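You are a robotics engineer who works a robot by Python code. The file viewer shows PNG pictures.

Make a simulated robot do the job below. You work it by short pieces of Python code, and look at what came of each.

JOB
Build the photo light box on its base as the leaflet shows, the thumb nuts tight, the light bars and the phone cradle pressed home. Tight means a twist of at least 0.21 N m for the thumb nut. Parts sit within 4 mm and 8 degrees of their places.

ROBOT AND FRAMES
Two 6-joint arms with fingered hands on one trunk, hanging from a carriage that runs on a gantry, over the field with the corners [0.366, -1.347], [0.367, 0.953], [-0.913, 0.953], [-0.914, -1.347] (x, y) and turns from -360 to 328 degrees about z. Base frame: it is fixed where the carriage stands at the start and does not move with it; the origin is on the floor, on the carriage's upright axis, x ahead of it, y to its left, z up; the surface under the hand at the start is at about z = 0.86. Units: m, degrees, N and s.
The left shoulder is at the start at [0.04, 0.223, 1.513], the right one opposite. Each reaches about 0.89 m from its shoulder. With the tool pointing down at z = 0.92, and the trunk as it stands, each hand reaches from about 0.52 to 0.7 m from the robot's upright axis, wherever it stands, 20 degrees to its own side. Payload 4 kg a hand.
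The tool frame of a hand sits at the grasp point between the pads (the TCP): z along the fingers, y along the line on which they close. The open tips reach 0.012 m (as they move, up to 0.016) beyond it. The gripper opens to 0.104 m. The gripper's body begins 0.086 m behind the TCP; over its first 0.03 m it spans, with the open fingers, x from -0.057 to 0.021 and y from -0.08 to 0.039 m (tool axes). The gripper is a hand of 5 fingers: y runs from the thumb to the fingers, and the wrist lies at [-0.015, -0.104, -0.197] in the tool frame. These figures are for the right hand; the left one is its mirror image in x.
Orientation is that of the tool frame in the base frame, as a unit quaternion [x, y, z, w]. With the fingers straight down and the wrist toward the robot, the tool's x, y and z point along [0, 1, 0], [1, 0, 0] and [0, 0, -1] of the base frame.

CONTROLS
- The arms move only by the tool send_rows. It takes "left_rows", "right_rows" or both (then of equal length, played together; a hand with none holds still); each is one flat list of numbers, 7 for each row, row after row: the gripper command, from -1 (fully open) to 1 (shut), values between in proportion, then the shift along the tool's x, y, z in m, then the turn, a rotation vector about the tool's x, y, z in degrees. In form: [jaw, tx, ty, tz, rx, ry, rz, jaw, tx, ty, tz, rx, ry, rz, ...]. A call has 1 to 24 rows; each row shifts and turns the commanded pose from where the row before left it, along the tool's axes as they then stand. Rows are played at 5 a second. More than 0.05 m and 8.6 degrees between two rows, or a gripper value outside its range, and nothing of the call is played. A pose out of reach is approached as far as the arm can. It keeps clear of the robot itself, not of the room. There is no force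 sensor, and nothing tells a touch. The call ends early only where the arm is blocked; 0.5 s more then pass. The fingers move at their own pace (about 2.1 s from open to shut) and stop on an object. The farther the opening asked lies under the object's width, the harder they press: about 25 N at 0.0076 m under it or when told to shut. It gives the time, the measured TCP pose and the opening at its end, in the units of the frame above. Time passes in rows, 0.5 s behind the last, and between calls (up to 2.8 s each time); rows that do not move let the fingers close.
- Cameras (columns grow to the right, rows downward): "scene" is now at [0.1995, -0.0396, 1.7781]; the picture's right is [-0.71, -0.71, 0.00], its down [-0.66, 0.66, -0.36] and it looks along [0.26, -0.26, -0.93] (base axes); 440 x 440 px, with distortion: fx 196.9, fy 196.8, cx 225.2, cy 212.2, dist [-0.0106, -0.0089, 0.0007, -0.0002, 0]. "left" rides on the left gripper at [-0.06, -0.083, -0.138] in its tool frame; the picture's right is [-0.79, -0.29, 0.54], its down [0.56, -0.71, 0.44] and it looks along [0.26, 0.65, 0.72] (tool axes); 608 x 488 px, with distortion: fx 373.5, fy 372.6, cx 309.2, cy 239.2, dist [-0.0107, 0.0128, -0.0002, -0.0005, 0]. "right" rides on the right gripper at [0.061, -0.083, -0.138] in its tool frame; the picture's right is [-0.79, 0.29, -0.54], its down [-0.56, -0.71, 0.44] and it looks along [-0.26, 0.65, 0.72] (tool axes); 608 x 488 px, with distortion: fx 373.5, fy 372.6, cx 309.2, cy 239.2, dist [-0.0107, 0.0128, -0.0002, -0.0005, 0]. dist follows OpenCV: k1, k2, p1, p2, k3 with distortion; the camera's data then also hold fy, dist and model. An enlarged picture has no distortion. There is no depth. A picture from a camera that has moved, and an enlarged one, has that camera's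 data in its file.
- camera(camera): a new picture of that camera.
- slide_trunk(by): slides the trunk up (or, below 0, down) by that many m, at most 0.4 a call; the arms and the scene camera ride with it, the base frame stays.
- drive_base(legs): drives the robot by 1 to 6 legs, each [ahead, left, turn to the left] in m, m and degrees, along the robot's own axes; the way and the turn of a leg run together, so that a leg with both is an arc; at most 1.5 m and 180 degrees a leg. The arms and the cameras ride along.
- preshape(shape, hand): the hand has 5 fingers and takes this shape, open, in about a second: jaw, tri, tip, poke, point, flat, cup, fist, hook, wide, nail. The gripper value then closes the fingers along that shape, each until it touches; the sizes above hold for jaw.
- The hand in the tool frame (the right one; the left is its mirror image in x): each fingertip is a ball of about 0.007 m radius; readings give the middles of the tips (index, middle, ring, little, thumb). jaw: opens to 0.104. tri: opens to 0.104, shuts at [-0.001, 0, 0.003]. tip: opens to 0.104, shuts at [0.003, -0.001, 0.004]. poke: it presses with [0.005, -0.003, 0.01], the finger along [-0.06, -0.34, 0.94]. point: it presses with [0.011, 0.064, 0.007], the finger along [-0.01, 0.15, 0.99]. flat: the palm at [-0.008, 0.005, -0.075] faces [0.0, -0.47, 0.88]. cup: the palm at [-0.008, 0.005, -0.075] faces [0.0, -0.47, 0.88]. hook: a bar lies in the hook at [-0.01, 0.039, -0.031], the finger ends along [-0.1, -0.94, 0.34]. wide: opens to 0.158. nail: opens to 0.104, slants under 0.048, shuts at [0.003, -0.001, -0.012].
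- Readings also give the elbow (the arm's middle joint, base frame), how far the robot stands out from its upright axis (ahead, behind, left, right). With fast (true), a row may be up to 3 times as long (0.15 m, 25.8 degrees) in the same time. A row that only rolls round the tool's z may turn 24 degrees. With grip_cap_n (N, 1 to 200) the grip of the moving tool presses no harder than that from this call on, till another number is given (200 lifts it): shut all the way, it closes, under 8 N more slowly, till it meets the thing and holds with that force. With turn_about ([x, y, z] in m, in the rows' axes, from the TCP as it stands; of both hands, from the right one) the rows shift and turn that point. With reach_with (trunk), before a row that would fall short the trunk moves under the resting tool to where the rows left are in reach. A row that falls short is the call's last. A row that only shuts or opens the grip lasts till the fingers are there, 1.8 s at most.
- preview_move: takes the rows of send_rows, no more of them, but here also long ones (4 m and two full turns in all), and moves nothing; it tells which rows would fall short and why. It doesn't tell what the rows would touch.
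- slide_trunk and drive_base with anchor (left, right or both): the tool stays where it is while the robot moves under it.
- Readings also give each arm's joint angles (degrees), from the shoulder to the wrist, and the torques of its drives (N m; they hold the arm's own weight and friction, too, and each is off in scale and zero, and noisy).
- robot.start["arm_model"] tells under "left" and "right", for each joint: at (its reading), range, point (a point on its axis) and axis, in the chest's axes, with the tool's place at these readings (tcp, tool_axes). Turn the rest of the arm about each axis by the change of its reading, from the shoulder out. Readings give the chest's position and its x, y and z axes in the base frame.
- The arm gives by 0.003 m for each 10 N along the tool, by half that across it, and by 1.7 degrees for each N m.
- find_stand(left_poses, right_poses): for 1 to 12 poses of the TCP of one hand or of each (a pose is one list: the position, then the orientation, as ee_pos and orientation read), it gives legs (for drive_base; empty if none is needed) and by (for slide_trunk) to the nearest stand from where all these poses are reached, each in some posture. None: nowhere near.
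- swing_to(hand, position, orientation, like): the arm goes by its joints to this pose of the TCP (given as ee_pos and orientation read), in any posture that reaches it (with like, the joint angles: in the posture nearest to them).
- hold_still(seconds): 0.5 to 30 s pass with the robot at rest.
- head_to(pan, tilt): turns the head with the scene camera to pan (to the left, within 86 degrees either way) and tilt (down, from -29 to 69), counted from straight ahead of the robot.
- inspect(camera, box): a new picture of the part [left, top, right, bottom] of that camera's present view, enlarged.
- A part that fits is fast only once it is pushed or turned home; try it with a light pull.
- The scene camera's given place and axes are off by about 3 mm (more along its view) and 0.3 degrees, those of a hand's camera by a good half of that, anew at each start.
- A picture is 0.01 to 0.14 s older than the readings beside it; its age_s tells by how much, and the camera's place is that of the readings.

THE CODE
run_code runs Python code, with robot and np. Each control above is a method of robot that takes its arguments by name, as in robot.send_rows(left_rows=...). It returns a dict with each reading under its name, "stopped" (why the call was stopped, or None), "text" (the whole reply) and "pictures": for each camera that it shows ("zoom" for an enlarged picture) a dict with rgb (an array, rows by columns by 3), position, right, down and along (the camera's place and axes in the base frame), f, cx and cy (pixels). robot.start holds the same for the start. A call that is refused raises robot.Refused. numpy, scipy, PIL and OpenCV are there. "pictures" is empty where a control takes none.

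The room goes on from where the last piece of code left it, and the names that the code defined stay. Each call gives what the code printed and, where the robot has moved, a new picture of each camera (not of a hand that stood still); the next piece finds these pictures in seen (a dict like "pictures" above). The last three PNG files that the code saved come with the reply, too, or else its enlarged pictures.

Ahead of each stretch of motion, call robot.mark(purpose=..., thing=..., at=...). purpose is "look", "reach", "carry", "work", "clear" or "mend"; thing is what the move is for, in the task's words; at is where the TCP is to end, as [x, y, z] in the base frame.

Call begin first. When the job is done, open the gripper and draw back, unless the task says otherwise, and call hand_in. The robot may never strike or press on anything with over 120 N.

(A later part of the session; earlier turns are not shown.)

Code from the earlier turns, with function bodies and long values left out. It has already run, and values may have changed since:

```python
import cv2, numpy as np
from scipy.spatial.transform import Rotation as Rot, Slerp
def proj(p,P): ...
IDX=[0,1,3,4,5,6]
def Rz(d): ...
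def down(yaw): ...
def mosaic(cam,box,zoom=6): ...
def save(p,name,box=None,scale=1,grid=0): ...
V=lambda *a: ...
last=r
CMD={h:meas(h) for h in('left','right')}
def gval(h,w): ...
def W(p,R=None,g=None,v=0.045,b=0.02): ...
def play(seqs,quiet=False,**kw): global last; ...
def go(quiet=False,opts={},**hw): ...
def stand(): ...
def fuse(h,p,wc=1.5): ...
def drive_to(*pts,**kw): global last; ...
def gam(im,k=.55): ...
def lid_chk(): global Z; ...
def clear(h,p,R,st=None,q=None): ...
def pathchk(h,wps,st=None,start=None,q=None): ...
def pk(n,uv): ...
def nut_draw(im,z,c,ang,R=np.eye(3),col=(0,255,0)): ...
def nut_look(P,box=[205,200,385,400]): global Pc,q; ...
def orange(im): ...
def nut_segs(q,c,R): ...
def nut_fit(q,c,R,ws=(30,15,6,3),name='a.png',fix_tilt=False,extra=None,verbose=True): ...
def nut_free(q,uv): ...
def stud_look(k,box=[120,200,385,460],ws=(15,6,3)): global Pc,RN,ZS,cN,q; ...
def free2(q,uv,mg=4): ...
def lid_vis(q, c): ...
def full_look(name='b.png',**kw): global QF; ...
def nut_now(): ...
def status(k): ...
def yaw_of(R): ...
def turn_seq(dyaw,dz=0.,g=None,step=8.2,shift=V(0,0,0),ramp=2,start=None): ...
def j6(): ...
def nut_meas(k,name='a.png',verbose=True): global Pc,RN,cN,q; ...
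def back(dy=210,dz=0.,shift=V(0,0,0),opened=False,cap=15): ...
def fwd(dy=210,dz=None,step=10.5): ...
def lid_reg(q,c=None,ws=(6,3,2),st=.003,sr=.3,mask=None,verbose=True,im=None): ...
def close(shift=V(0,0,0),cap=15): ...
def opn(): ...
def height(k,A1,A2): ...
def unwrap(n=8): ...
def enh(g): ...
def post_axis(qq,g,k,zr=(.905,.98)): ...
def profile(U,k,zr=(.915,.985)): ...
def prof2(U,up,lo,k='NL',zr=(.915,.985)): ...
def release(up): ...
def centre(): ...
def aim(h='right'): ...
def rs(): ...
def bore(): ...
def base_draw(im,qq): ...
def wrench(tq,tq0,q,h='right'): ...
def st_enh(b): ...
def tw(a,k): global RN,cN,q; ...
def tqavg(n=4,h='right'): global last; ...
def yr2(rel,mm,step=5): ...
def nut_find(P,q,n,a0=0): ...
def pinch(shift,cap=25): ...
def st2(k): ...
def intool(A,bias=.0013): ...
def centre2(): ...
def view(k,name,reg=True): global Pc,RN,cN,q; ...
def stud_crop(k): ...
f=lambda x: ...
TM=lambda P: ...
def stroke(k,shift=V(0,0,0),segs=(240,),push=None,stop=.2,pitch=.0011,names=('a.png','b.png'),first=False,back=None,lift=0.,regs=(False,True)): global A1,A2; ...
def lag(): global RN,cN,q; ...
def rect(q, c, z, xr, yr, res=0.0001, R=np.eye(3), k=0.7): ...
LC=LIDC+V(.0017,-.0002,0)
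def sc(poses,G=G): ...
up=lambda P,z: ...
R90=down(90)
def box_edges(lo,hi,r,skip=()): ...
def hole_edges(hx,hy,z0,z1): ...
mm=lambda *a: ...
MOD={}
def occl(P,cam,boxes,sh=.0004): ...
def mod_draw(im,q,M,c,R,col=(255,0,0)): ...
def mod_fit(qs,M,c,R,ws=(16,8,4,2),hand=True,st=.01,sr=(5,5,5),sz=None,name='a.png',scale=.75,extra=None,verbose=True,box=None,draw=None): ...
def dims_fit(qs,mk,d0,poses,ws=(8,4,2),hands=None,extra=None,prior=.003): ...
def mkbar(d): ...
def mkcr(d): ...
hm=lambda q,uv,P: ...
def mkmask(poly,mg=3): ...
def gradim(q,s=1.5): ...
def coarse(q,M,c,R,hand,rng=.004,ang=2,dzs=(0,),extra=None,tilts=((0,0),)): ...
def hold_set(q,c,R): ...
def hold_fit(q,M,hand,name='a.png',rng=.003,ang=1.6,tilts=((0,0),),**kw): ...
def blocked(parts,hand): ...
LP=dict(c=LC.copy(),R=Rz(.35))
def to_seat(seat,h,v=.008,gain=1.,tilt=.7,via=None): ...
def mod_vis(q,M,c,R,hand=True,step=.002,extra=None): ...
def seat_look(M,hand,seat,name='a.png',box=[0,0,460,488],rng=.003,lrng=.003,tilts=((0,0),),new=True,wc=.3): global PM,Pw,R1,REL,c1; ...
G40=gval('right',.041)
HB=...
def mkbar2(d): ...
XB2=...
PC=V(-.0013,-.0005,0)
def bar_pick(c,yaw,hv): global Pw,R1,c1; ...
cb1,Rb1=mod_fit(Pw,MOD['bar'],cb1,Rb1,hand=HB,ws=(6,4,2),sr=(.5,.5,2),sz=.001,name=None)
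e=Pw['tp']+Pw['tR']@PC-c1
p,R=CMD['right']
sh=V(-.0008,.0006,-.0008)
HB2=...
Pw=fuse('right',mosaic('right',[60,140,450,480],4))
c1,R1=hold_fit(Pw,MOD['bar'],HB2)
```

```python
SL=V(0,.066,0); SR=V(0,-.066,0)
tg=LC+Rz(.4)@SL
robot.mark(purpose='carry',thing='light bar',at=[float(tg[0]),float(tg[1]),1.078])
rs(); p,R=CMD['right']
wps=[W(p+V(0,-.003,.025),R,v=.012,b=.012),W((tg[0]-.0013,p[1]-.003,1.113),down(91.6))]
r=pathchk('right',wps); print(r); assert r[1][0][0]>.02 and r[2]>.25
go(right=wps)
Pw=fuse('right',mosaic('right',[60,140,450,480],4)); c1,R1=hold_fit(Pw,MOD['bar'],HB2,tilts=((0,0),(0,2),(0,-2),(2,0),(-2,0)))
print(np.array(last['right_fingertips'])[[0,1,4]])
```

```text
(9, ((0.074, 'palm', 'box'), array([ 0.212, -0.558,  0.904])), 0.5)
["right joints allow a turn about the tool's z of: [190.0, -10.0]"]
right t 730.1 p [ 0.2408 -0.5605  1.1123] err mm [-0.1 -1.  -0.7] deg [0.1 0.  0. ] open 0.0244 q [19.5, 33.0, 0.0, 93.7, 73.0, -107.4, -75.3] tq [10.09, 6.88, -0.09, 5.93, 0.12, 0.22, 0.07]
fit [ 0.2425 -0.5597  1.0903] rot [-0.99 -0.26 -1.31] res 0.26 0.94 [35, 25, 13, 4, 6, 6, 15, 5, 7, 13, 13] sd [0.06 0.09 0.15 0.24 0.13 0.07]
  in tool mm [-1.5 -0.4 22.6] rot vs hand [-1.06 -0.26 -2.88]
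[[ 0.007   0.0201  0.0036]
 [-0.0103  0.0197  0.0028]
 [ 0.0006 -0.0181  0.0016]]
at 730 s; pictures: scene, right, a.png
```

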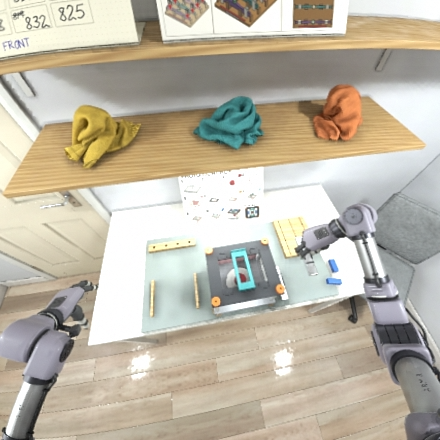

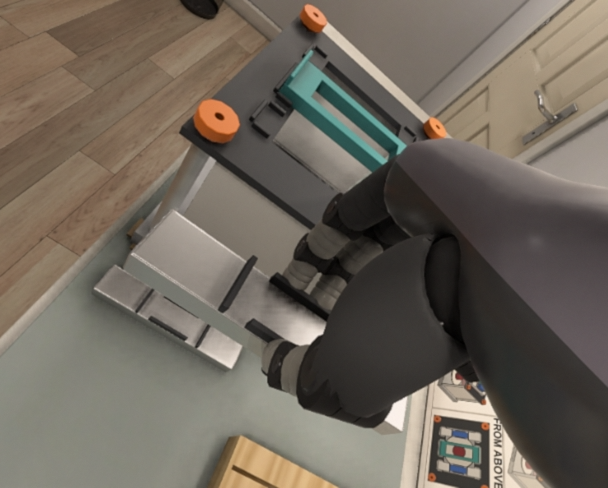

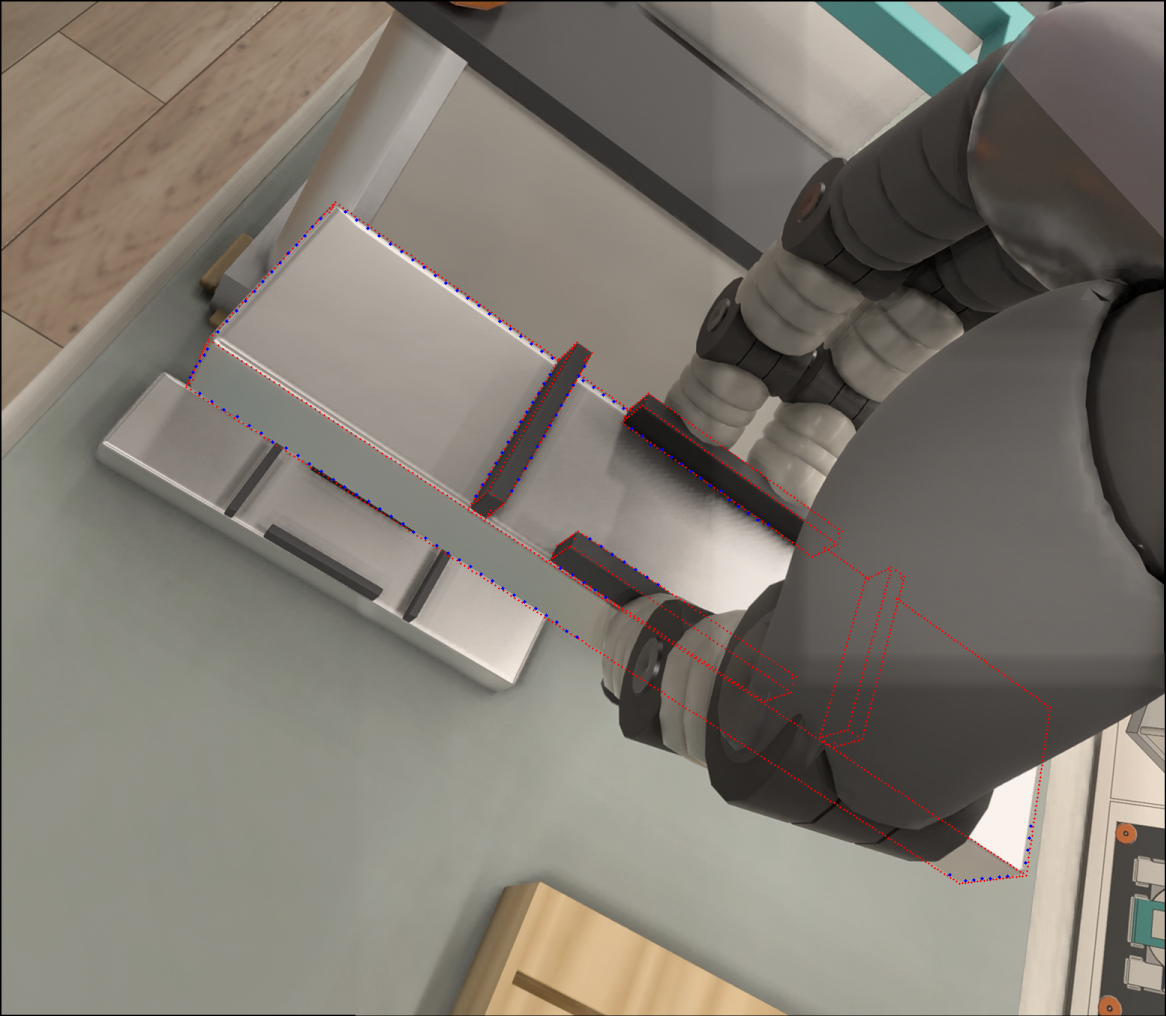

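```python
drive_to(stand()[:2]+V(0,tg[1]-c1[1]+.002)); rs()
d,a=seat_look(MOD['bar'],HB2,SL,wc=1.)
```

```text
stand [-0.2187  0.1055 -0.0172  1.5128]
left [0.1971 0.5074 1.0996]
right [ 0.2409 -0.2524  1.1133]
fit [ 0.2422 -0.2534  1.0905] rot [-1.33  0.06 -1.31] res 0.29 1.28 [35, 25, 13, 4, 6, 6, 15, 5, 7, 13, 13] sd [0.07 0.09 0.25 0.26 0.19 0.08]
  in tool mm [-1.5 -0.3 22.7] rot vs hand [-1.41  0.03 -2.8 ]
fit [ 0.2421 -0.3181  1.056 ] rot [0.05 0.1  0.52] res 0.21 0.49 [38, 34, 13, 15, 8, 7, 7, 7, 7] sd [0.09 0.08 0.18 0.11 0.08 0.05]
== part off seat mm [ 0.65 -1.24 34.44] deg [-1.37 -0.03 -1.83] | tq [9.85, 6.45, -0.28, 5.63, 0.07, 0.38, 0.05]
at 732 s; pictures: scene, right, left, a.png
```

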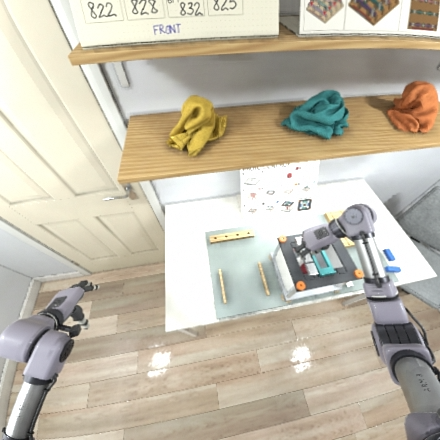

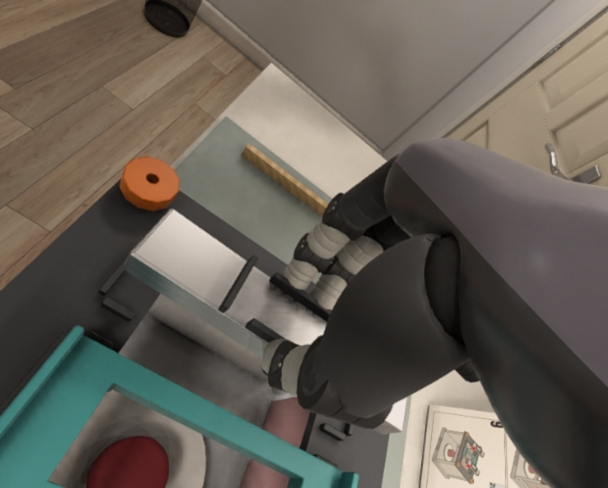

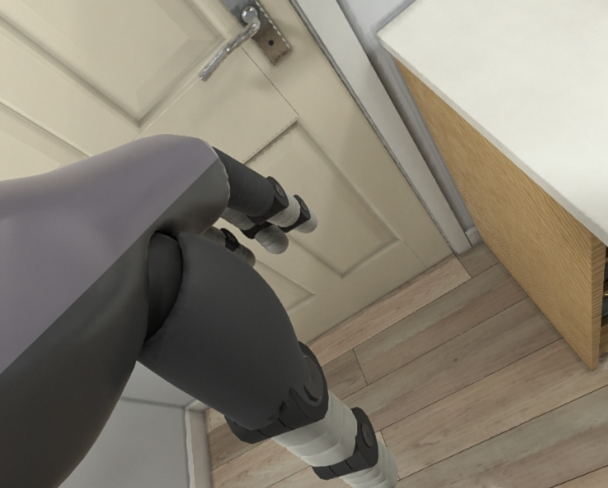

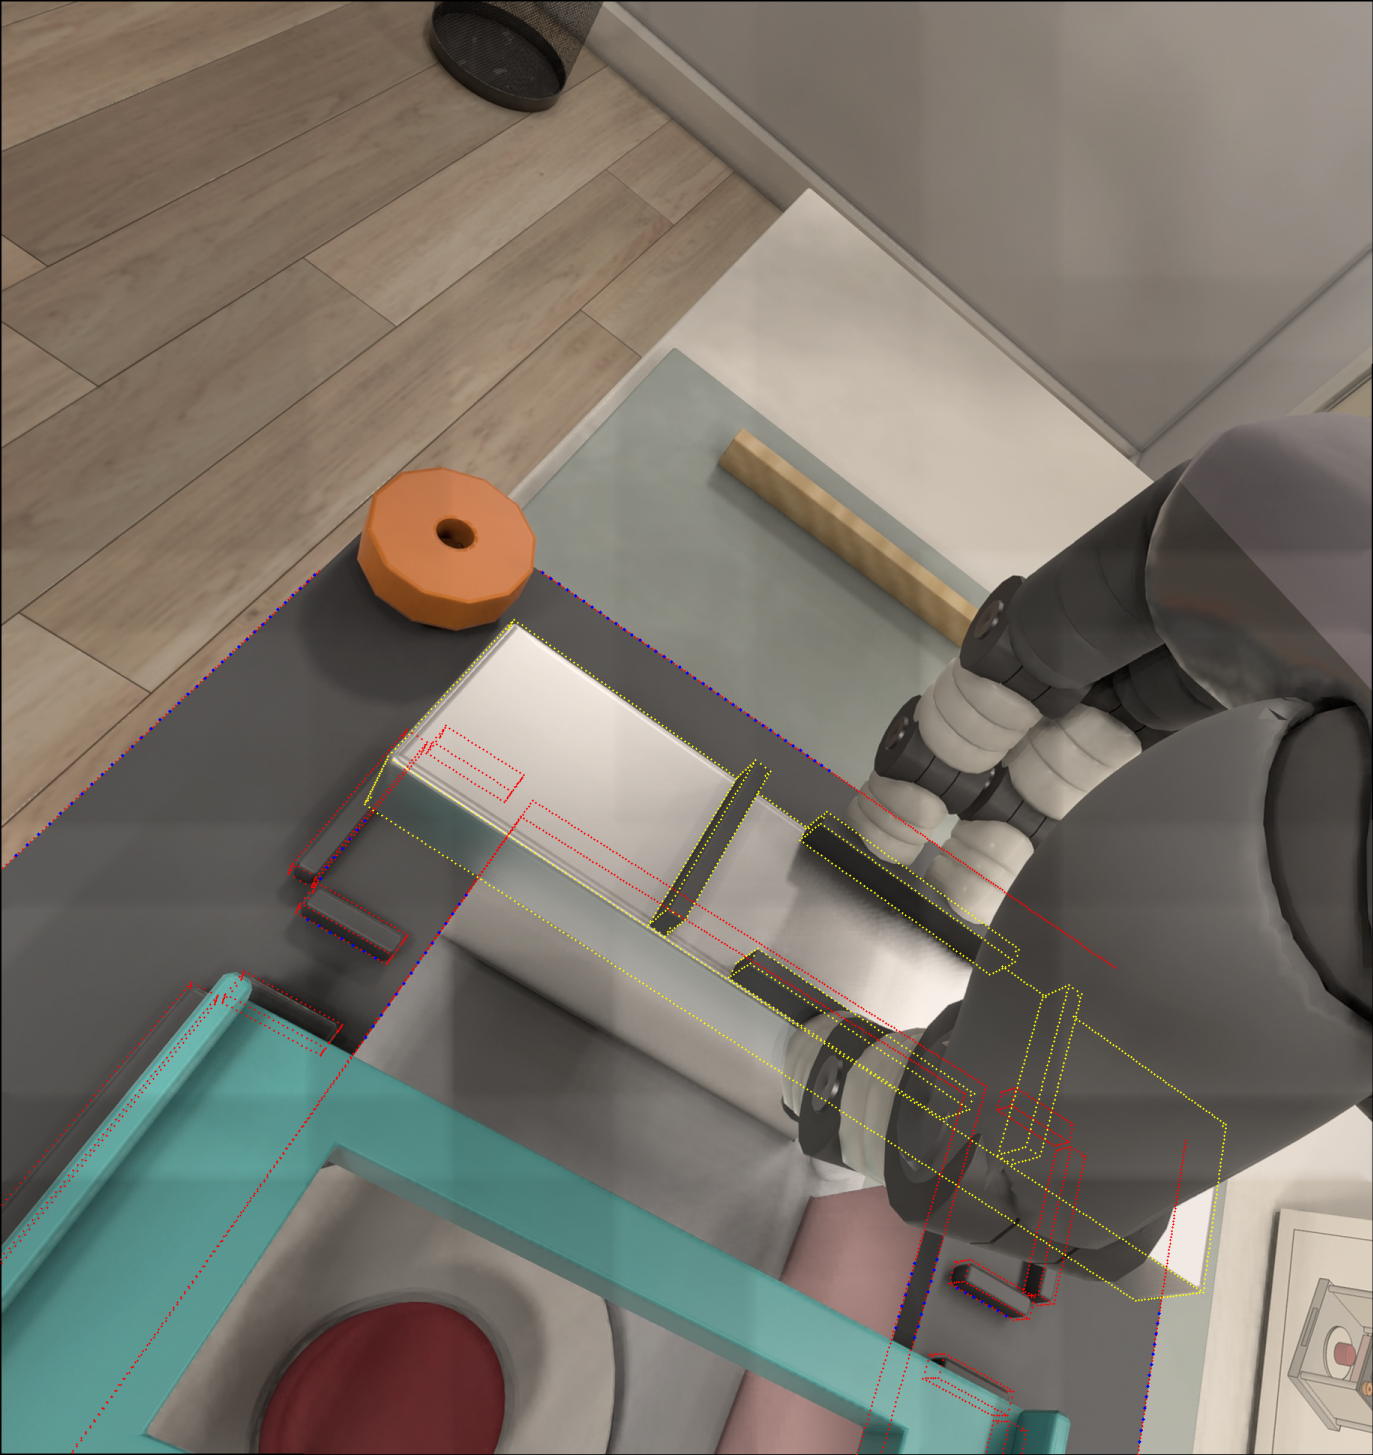

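```python
to_seat(SL,.0075)
d,a=seat_look(MOD['bar'],HB2,SL,wc=1.)
```

```text
["right joints allow a turn about the tool's z of: [200.0, -10.0]"]
right t 734.2 p [ 0.2393 -0.2537  1.0838] err mm [-0.6  0.1 -2.2] deg [ 0.  -0.1 -0. ] open 0.0243 q [19.4, 31.1, 0.0, 89.1, 70.9, -106.8, -81.2] tq [9.33, 6.64, -0.28, 5.82, 0.09, 0.27, 0.0]
fit [ 0.241  -0.2535  1.0629] rot [-0.42  0.54  0.79] res 0.54 1.28 [35, 25, 13, 4, 6, 6, 15, 5, 7, 13, 13] sd [0.06 0.11 0.19 0.26 0.17 0.08]
  in tool mm [-1.1 -0.4 22.4] rot vs hand [-1.44  0.55 -2.54]
fit [ 0.242  -0.3194  1.0552] rot [0.05 0.17 0.44] res 0.03 0.49 [33, 34, 23, 8, 5, 4, 7, 7] sd [0.11 0.08 0.17 0.09 0.08 0.05]
== part off seat mm [-0.54 -0.11  7.57] deg [-0.47  0.37  0.35] | tq [9.33, 6.64, -0.28, 5.82, 0.09, 0.27, 0.0]
at 734 s; pictures: scene, right, a.png
```

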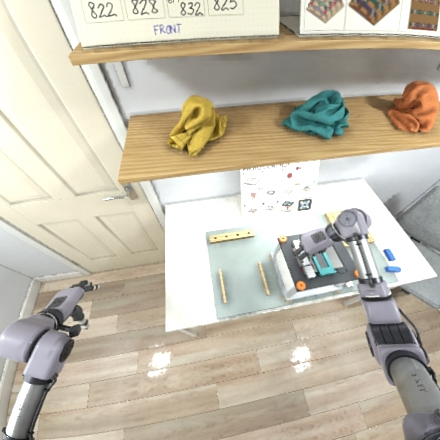

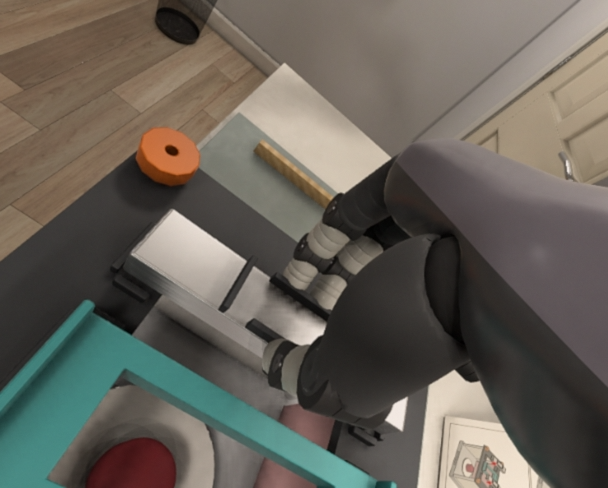

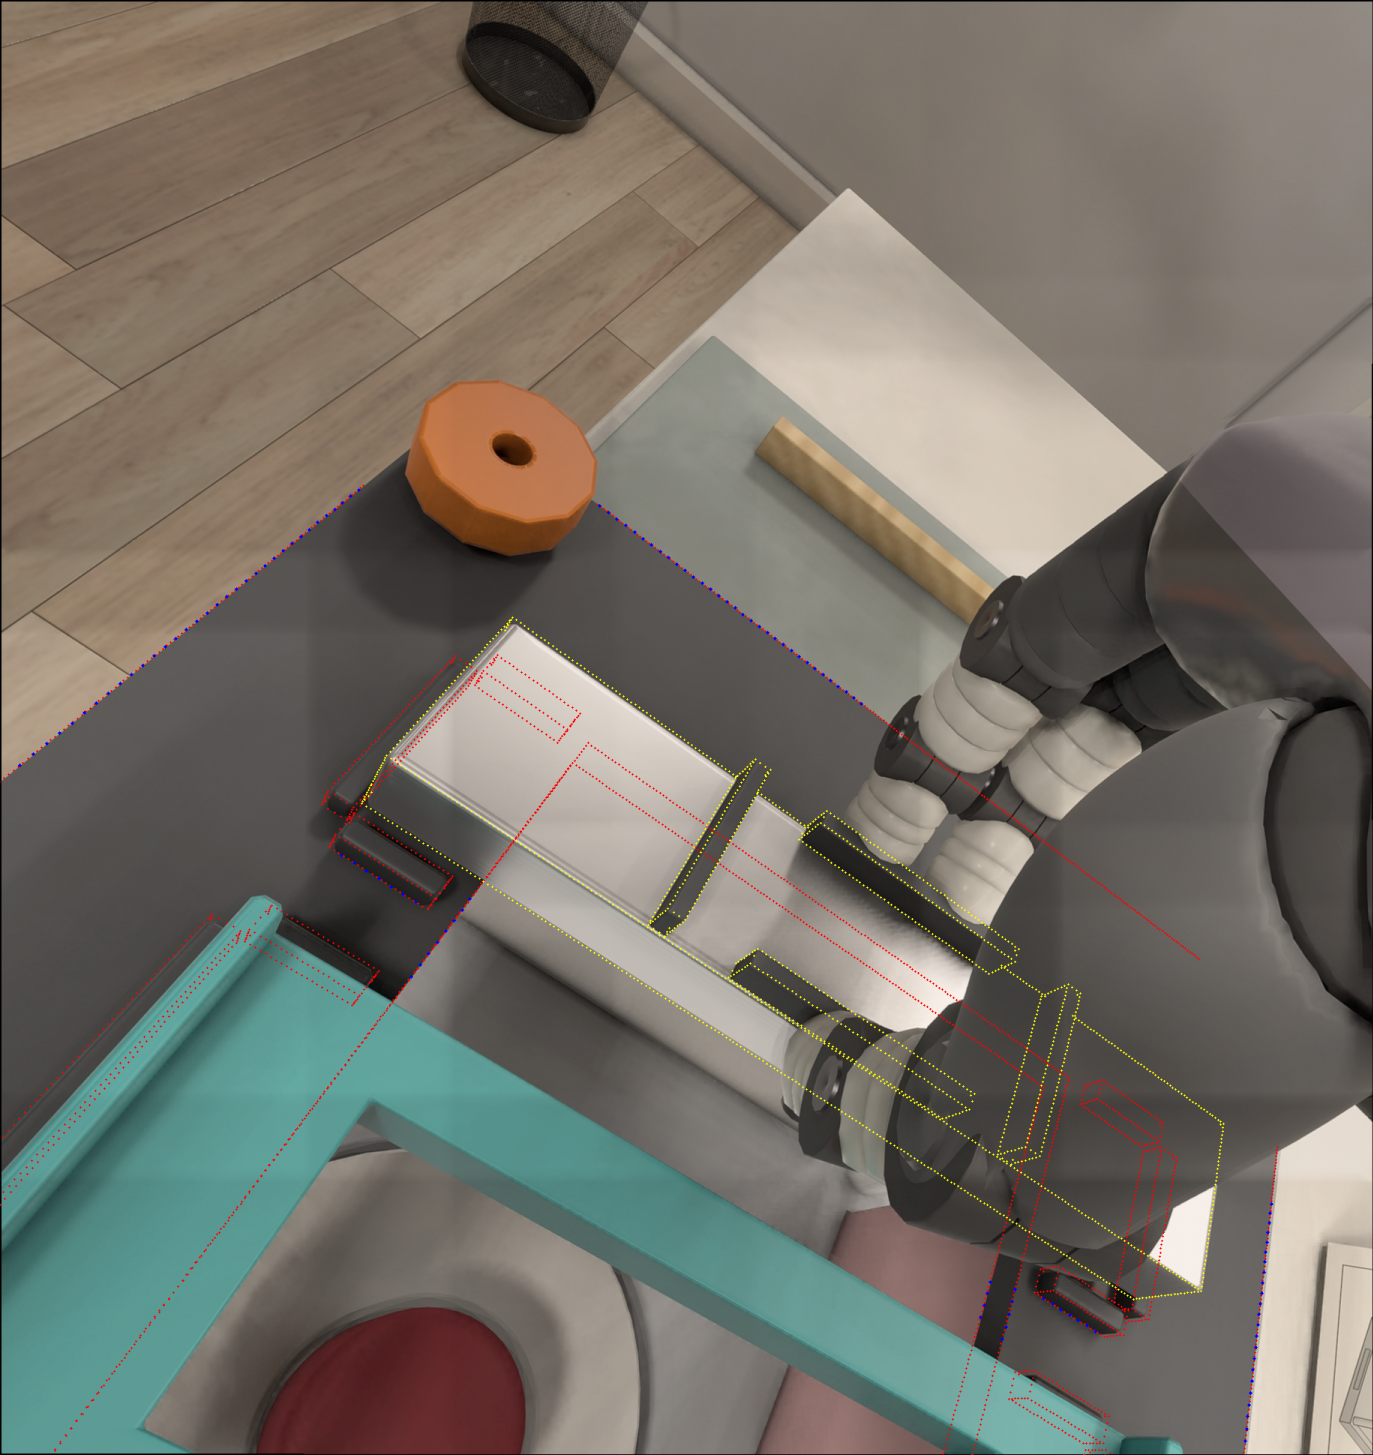

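```python
tq0=np.array(last['right_joint torques'])
p,R=CMD['right']
go(right=[W(p+V(.0003,.0001,-.0052),Rz(-.15)@R,v=.002)])
d,a=seat_look(MOD['bar'],HB2,SL,wc=.5); qj=np.array(last['right_joint angles'])[IDX]; print(wrench(np.array(last['right_joint torques']),tq0,qj))
```

```text
["right joints allow a turn about the tool's z of: [200.0, -10.0]"]
right t 735.4 p [ 0.2405 -0.2526  1.0807] err mm [ 0.3  1.1 -0.1] deg [ 0.  -0.1  0.1] open 0.0239 q [19.4, 30.6, 0.0, 88.3, 70.2, -106.5, -81.9] tq [9.45, 6.2, -0.31, 6.5, 0.1, 0.16, 0.11]
fit [ 0.2415 -0.2524  1.0587] rot [-0.29  0.2   0.81] res 0.53 1.2 [35, 25, 13, 4, 6, 6, 15, 5, 7, 13, 13] sd [0.05 0.11 0.15 0.24 0.13 0.1 ]
  in tool mm [-1.2 -0.5 22. ] rot vs hand [-1.32  0.26 -2.47]
fit [ 0.242  -0.3177  1.0556] rot [0.07 0.12 0.42] res 0.04 0.32 [33, 34, 23, 8, 5, 5, 7, 5] sd [0.11 0.08 0.16 0.09 0.08 0.05]
== part off seat mm [ 0.01 -0.65  3.01] deg [-0.36  0.08  0.39] | tq [9.45, 6.2, -0.31, 6.5, 0.1, 0.16, 0.11]
(array([-0.73,  0.29,  1.27, -0.08]), array([0.41, 0.45, 0.82, 0.05]))
at 735 s; pictures: scene, right, a.png
```

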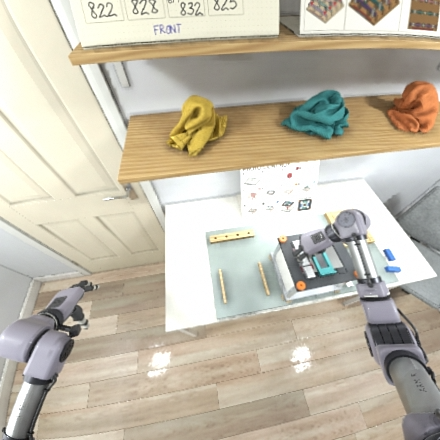

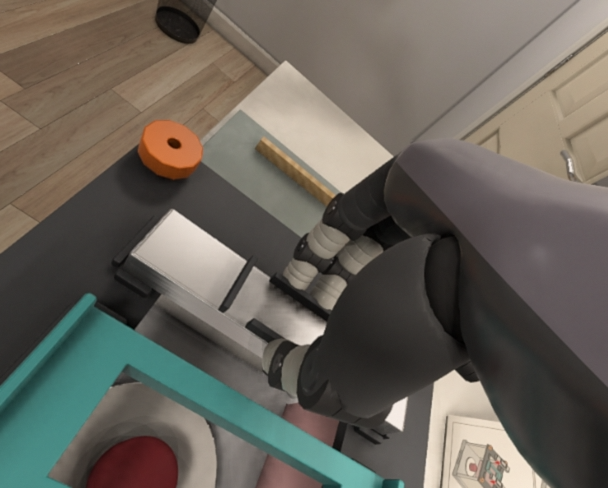

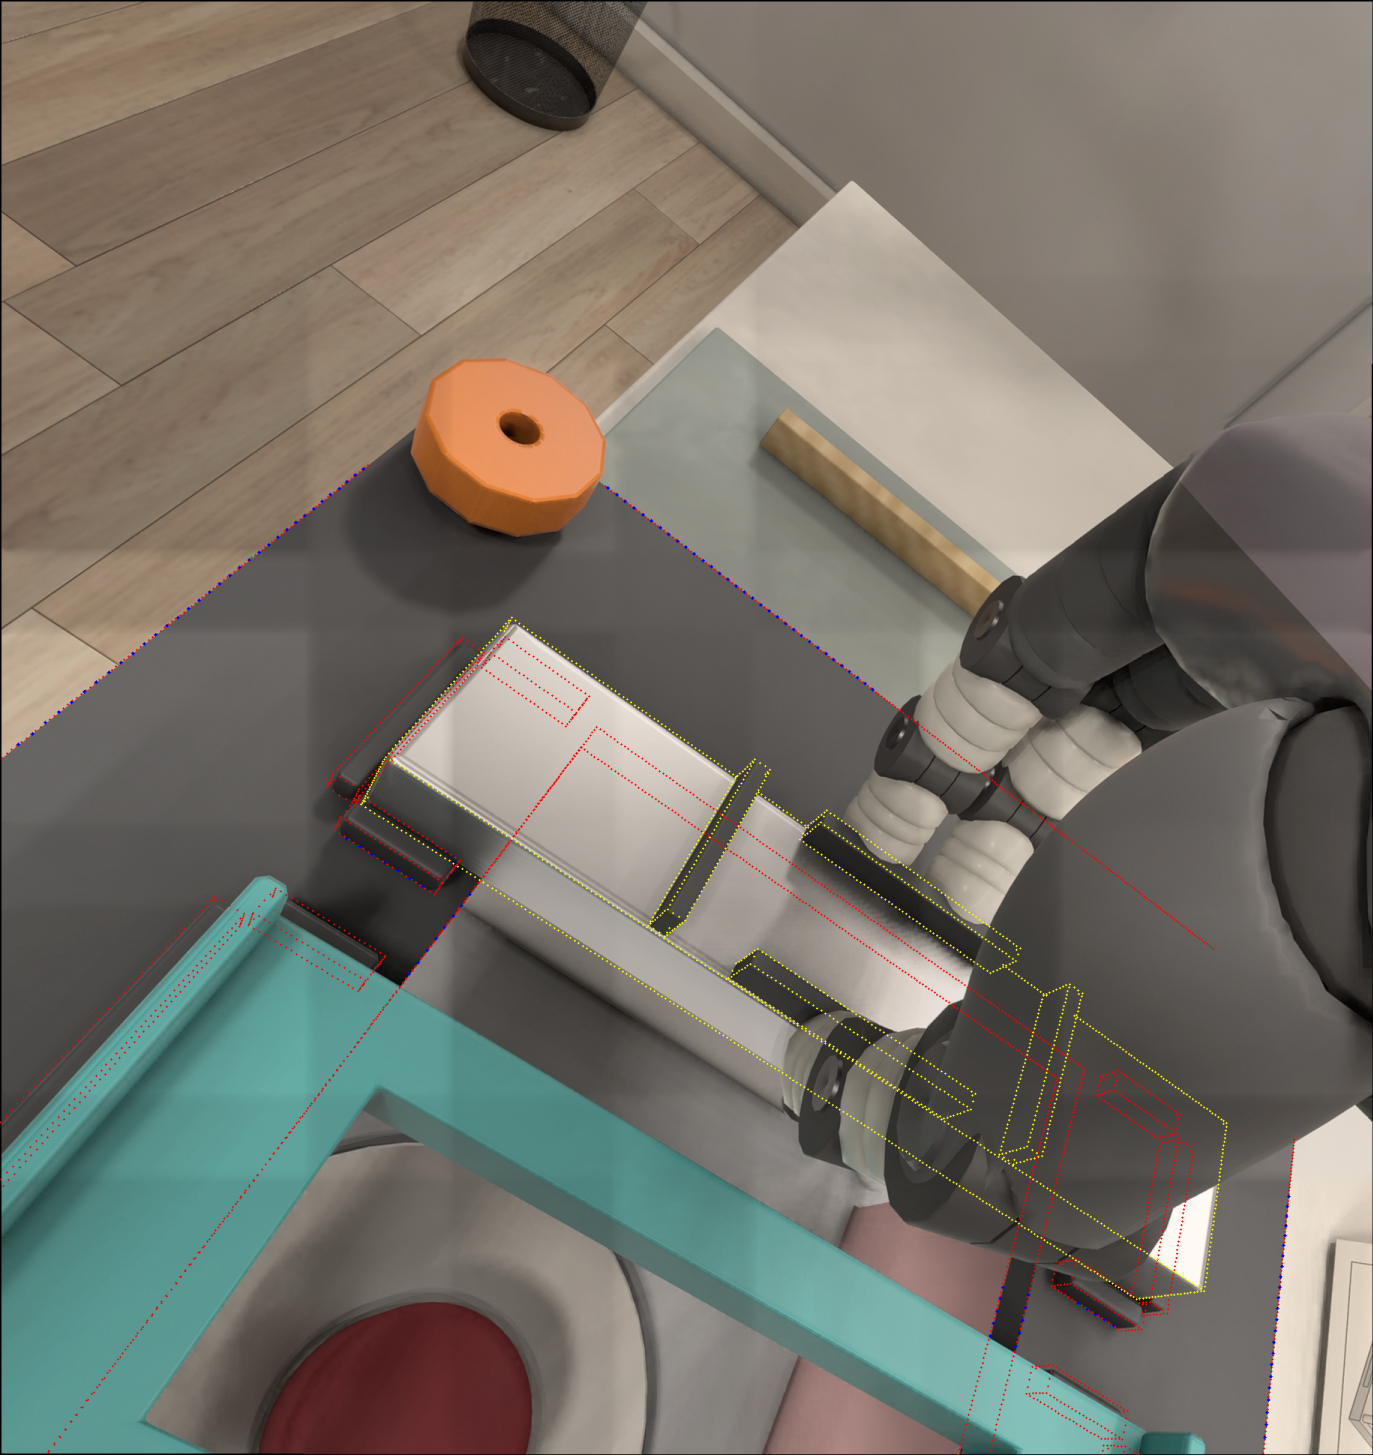

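```python
tq0=np.array(last['right_joint torques'])
p,R=CMD['right']; p_free=p.copy()
robot.mark(purpose='work',thing='light bar',at=[float(x) for x in p-V(0,0,.003)])
go(right=[W(p+V(0,.0003,-.003),R,v=.002,b=0),W(p+V(-.0018,.0013,-.0108),R,v=.002)])
print(wrench(np.array(last['right_joint torques']),tq0,qj), np.array(last['right_fingertips'])[[0,1,4]])
d,a=seat_look(MOD['bar'],HB2,SL,wc=.001); zs=Pw['tp'][2]; print(Pw['tp'])
```

```text
["right joints allow a turn about the tool's z of: [210.0, -10.0]"]
right t 736.8 p [ 0.2396 -0.2546  1.0778] err mm [ 1.2 -2.2  7.8] deg [ 0.1 -0.3  0.1] open 0.0216 q [19.0, 30.5, 0.0, 88.2, 70.1, -106.1, -82.4] tq [4.53, 4.84, -0.49, 1.42, -1.11, 0.92, -0.32]
(array([  4.42,  -1.4 , -17.97,   0.11]), array([0.41, 0.45, 0.82, 0.05])) [[ 0.007   0.0183  0.004 ]
 [-0.0096  0.0176  0.003 ]
 [ 0.0013 -0.0169  0.0015]]
fit [ 0.2405 -0.2537  1.0566] rot [-0.45  0.67  0.61] res 0.72 1.93 [35, 25, 13, 4, 6, 6, 15, 5, 6, 13, 13] sd [0.06 0.11 0.17 0.26 0.15 0.09]
  in tool mm [-0.8 -1.1 21.3] rot vs hand [-1.53  0.94 -2.7 ]
fit [ 0.2415 -0.319   1.0555] rot [0.08 0.08 0.35] res 0.05 0.29 [32, 34, 24, 7, 4, 3, 7, 6] sd [0.11 0.08 0.17 0.09 0.08 0.05]
== part off seat mm [-0.56 -0.7   0.99] deg [-0.53  0.6   0.26] | tq [4.53, 4.84, -0.49, 1.42, -1.11, 0.92, -0.32]
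[ 0.2396 -0.253   1.0779]
at 737 s; pictures: scene, a.png
```

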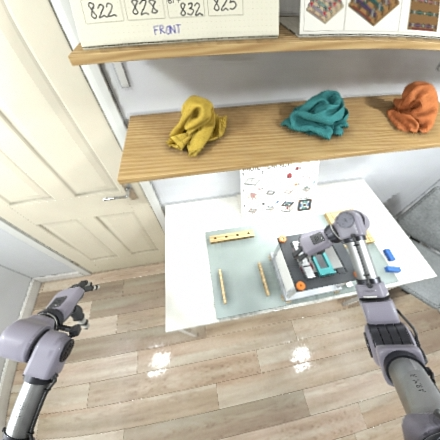

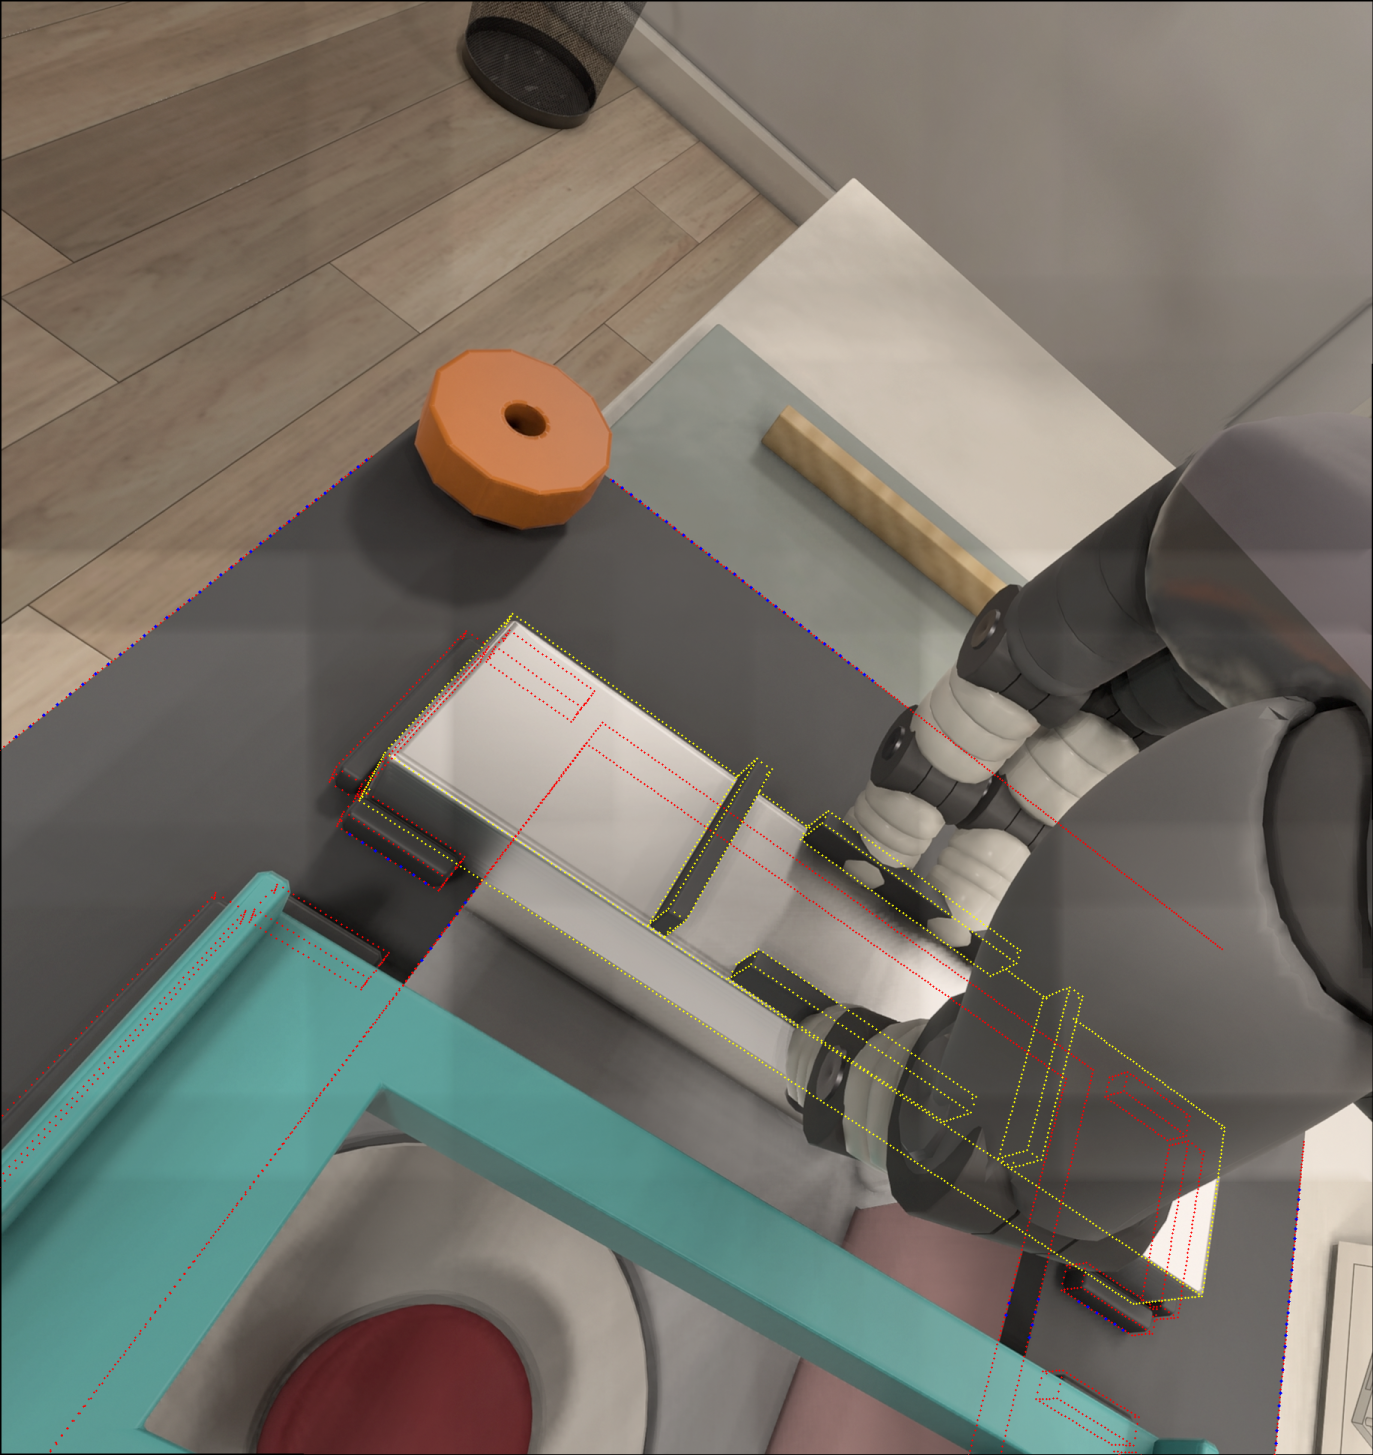

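```python
IMA=dict(Pw); dA=(d.copy(),a.copy())
rs(); p,R=CMD['right']
go(right=[W(V(p_free[0]-.0003,p_free[1]+.0003,zs+.0034),R,v=.003)])
print(wrench(np.array(last['right_joint torques']),tq0,qj))
d,a=seat_look(MOD['bar'],HB2,SL,wc=.001); print(Pw['tp'])
def end_crop(q,c,R,P,hw=90): 
    u=proj(q,c+R@P); return cv2.resize(gam(q['rgb'],.55)[int(u[1])-hw:int(u[1])+hw,int(u[0])-hw:int(u[0])+hw],None,fx=3.5,fy=3.5,interpolation=cv2.INTER_CUBIC)
save(np.hstack([end_crop(IMA,LP['c'],LP['R'],V(-.068,.052,.008)),end_crop(Pw,LP['c'],LP['R'],V(-.068,.052,.008))]),'b.png')
```

```text
["right joints allow a turn about the tool's z of: [200.0, -10.0]"]
right t 737.9 p [ 0.2392 -0.2531  1.0805] err mm [-0.7  0.3 -0.8] deg [ 0.  -0.1  0. ] open 0.0212 q [19.2, 30.8, 0.0, 88.4, 70.5, -106.4, -81.9] tq [9.99, 6.92, -0.04, 6.37, -0.01, -0.29, 0.02]
(array([-1.21, -1.21,  1.63,  0.17]), array([0.41, 0.45, 0.82, 0.05]))
fit [ 0.2412 -0.2535  1.0573] rot [-0.31  0.42  0.69] res 0.5 1.51 [35, 25, 13, 4, 6, 6, 15, 4, 6, 13, 13] sd [0.06 0.11 0.16 0.26 0.13 0.1 ]
  in tool mm [-1.4 -1.1 22.6] rot vs hand [-1.41  0.43 -2.54]
fit [ 0.2421 -0.3187  1.0559] rot [0.08 0.12 0.39] res 0.21 0.5 [32, 34, 24, 8, 5, 5, 7, 6] sd [0.11 0.08 0.17 0.09 0.08 0.05]
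== part off seat mm [-0.49 -0.76  1.34] deg [-0.39  0.3   0.3 ] | tq [9.99, 6.92, -0.04, 6.37, -0.01, -0.29, 0.02]
[ 0.2397 -0.253   1.0799]
at 738 s; pictures: scene, a.png, b.png
```

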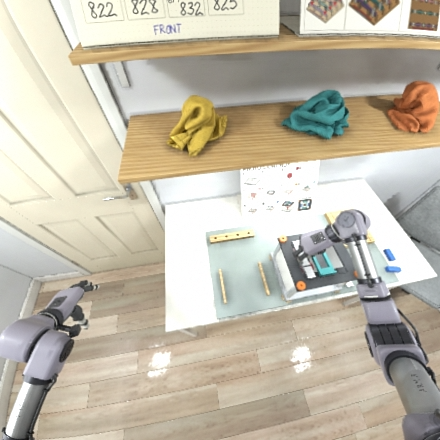

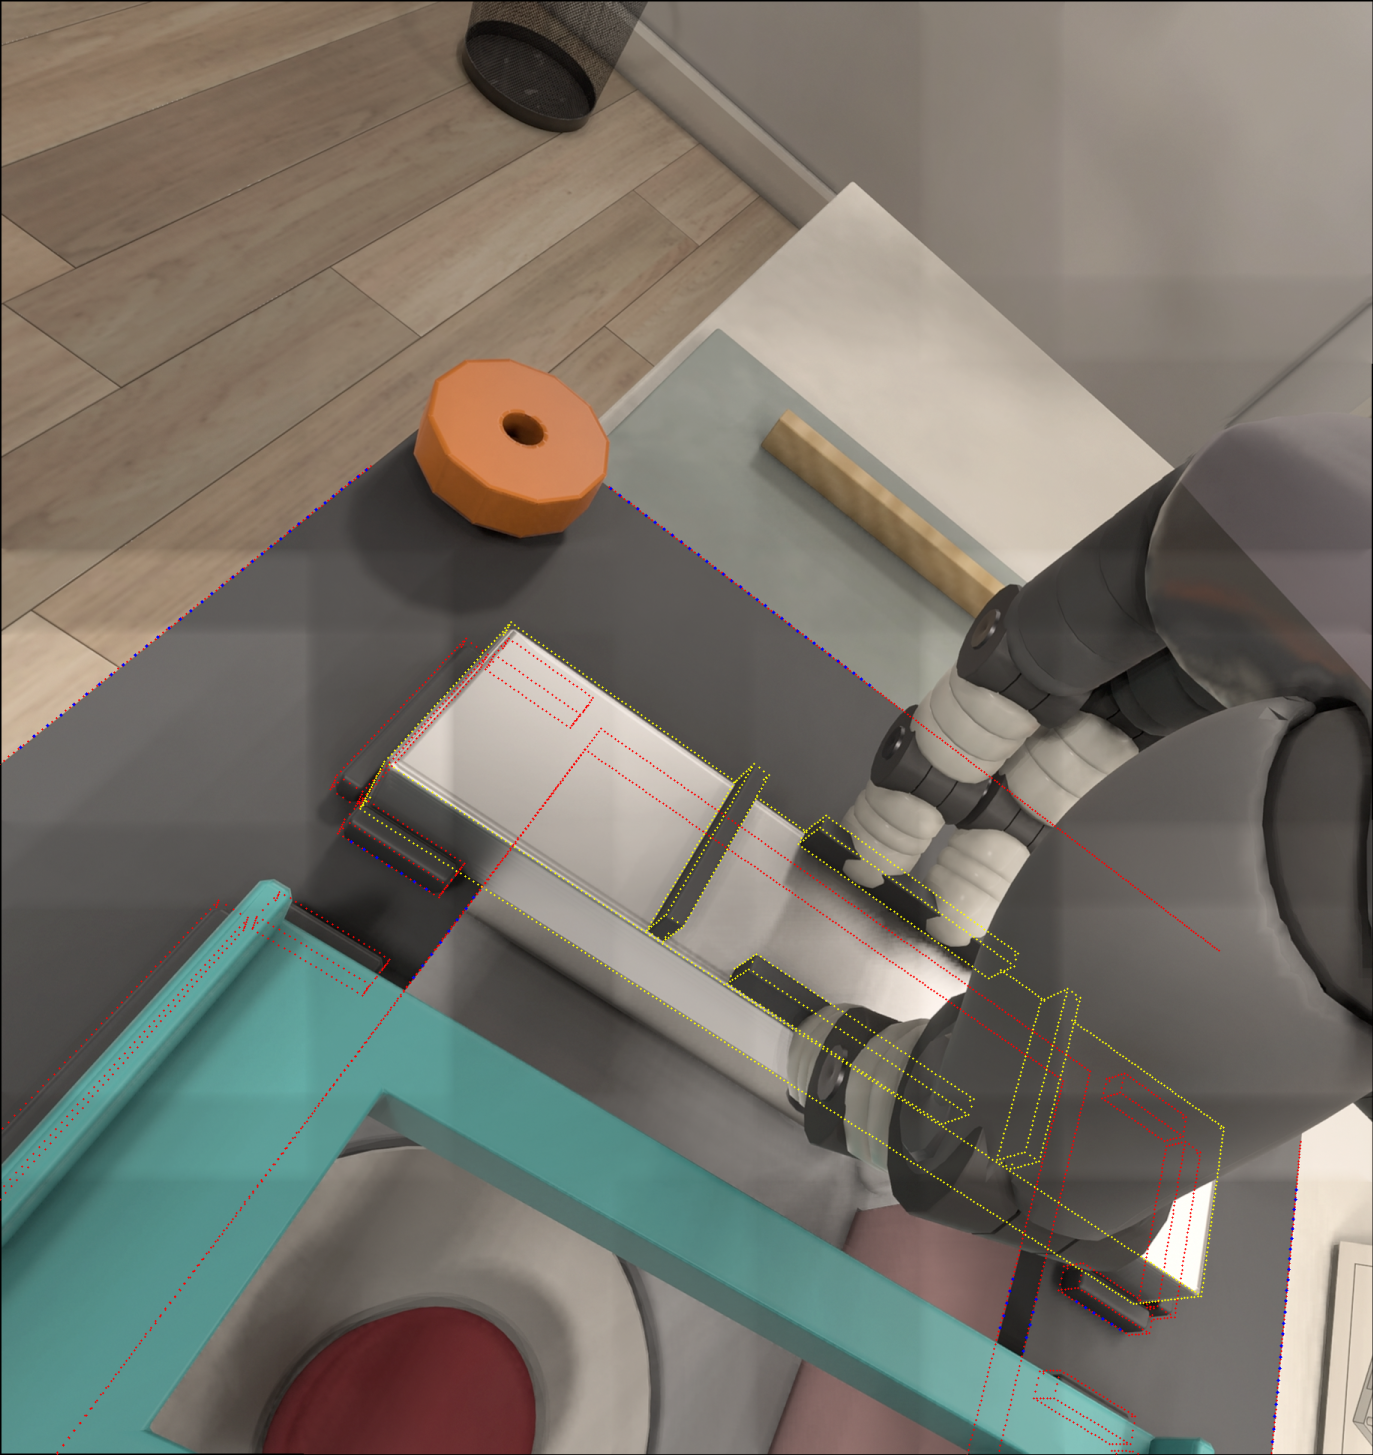

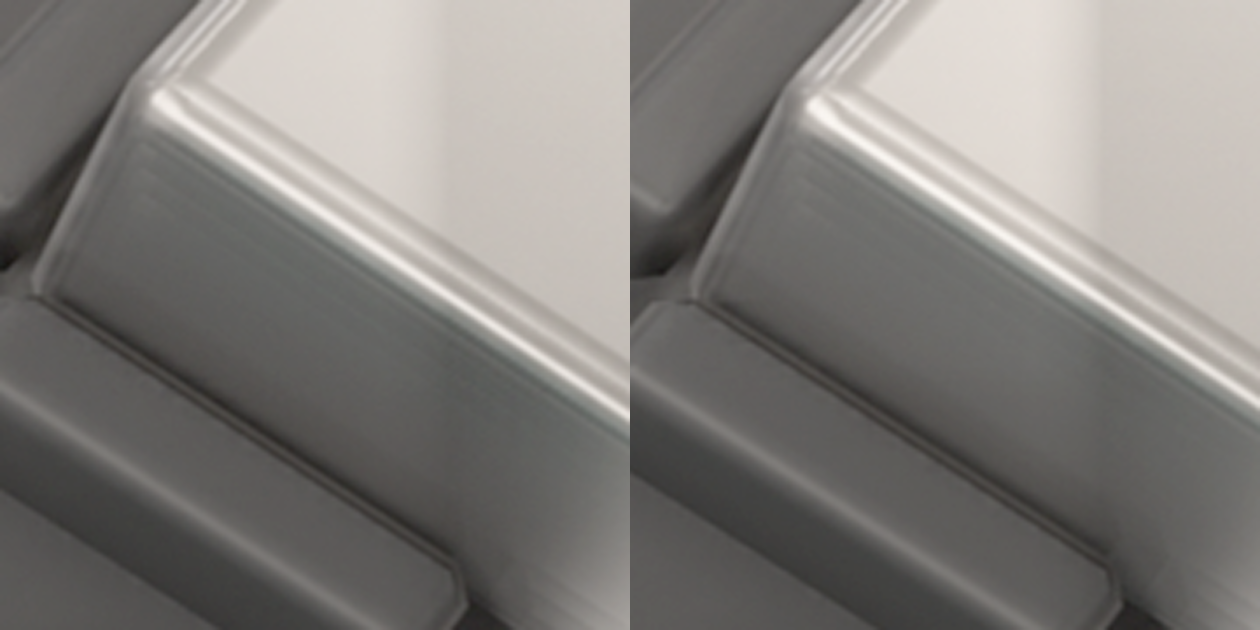

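```python
rs(); p,R=CMD['right']
go(right=[W(p+V(0,0,.0012),R,v=.002)])
print(wrench(np.array(last['right_joint torques']),tq0,qj))
d,a=seat_look(MOD['bar'],HB2,SL,wc=.001,name=None); print(Pw['tp'])
save(np.hstack([end_crop(IMA,LP['c'],LP['R'],V(-.068,.052,.008)),end_crop(Pw,LP['c'],LP['R'],V(-.068,.052,.008))]),'b.png')
save(np.hstack([end_crop(IMA,LP['c'],LP['R'],V(.068,.052,.008)),end_crop(Pw,LP['c'],LP['R'],V(.068,.052,.008))]),'c.png')
```

```text
["right joints allow a turn about the tool's z of: [200.0, -10.0]"]
right t 738.3 p [ 0.2386 -0.253   1.081 ] err mm [-0.9  0.4 -1.5] deg [ 0.  -0.1  0. ] open 0.0211 q [19.2, 30.8, 0.0, 88.6, 70.5, -106.5, -81.7] tq [10.67, 6.98, -0.5, 7.51, 0.49, -0.21, 0.14]
(array([-1.6 ,  0.15,  4.8 ,  0.09]), array([0.41, 0.45, 0.82, 0.05]))
fit [ 0.24   -0.2533  1.0577] rot [-0.35  0.25  0.74] res 0.49 1.33 [35, 25, 13, 4, 6, 6, 15, 4, 6, 13, 13] sd [0.06 0.12 0.17 0.26 0.13 0.12]
  in tool mm [-1.5 -1.1 23. ] rot vs hand [-1.33  0.29 -2.52]
fit [ 0.241  -0.3185  1.0563] rot [ 0.05 -0.05  0.45] res 0.02 0.46 [32, 34, 24, 8, 6, 5, 7, 6] sd [0.11 0.08 0.16 0.09 0.08 0.05]
== part off seat mm [-0.5  -0.77  1.34] deg [-0.4   0.3   0.28] | tq [10.67, 6.98, -0.5, 7.51, 0.49, -0.21, 0.14]
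[ 0.2384 -0.2527  1.0807]
at 738 s; pictures: scene, b.png, c.png
```

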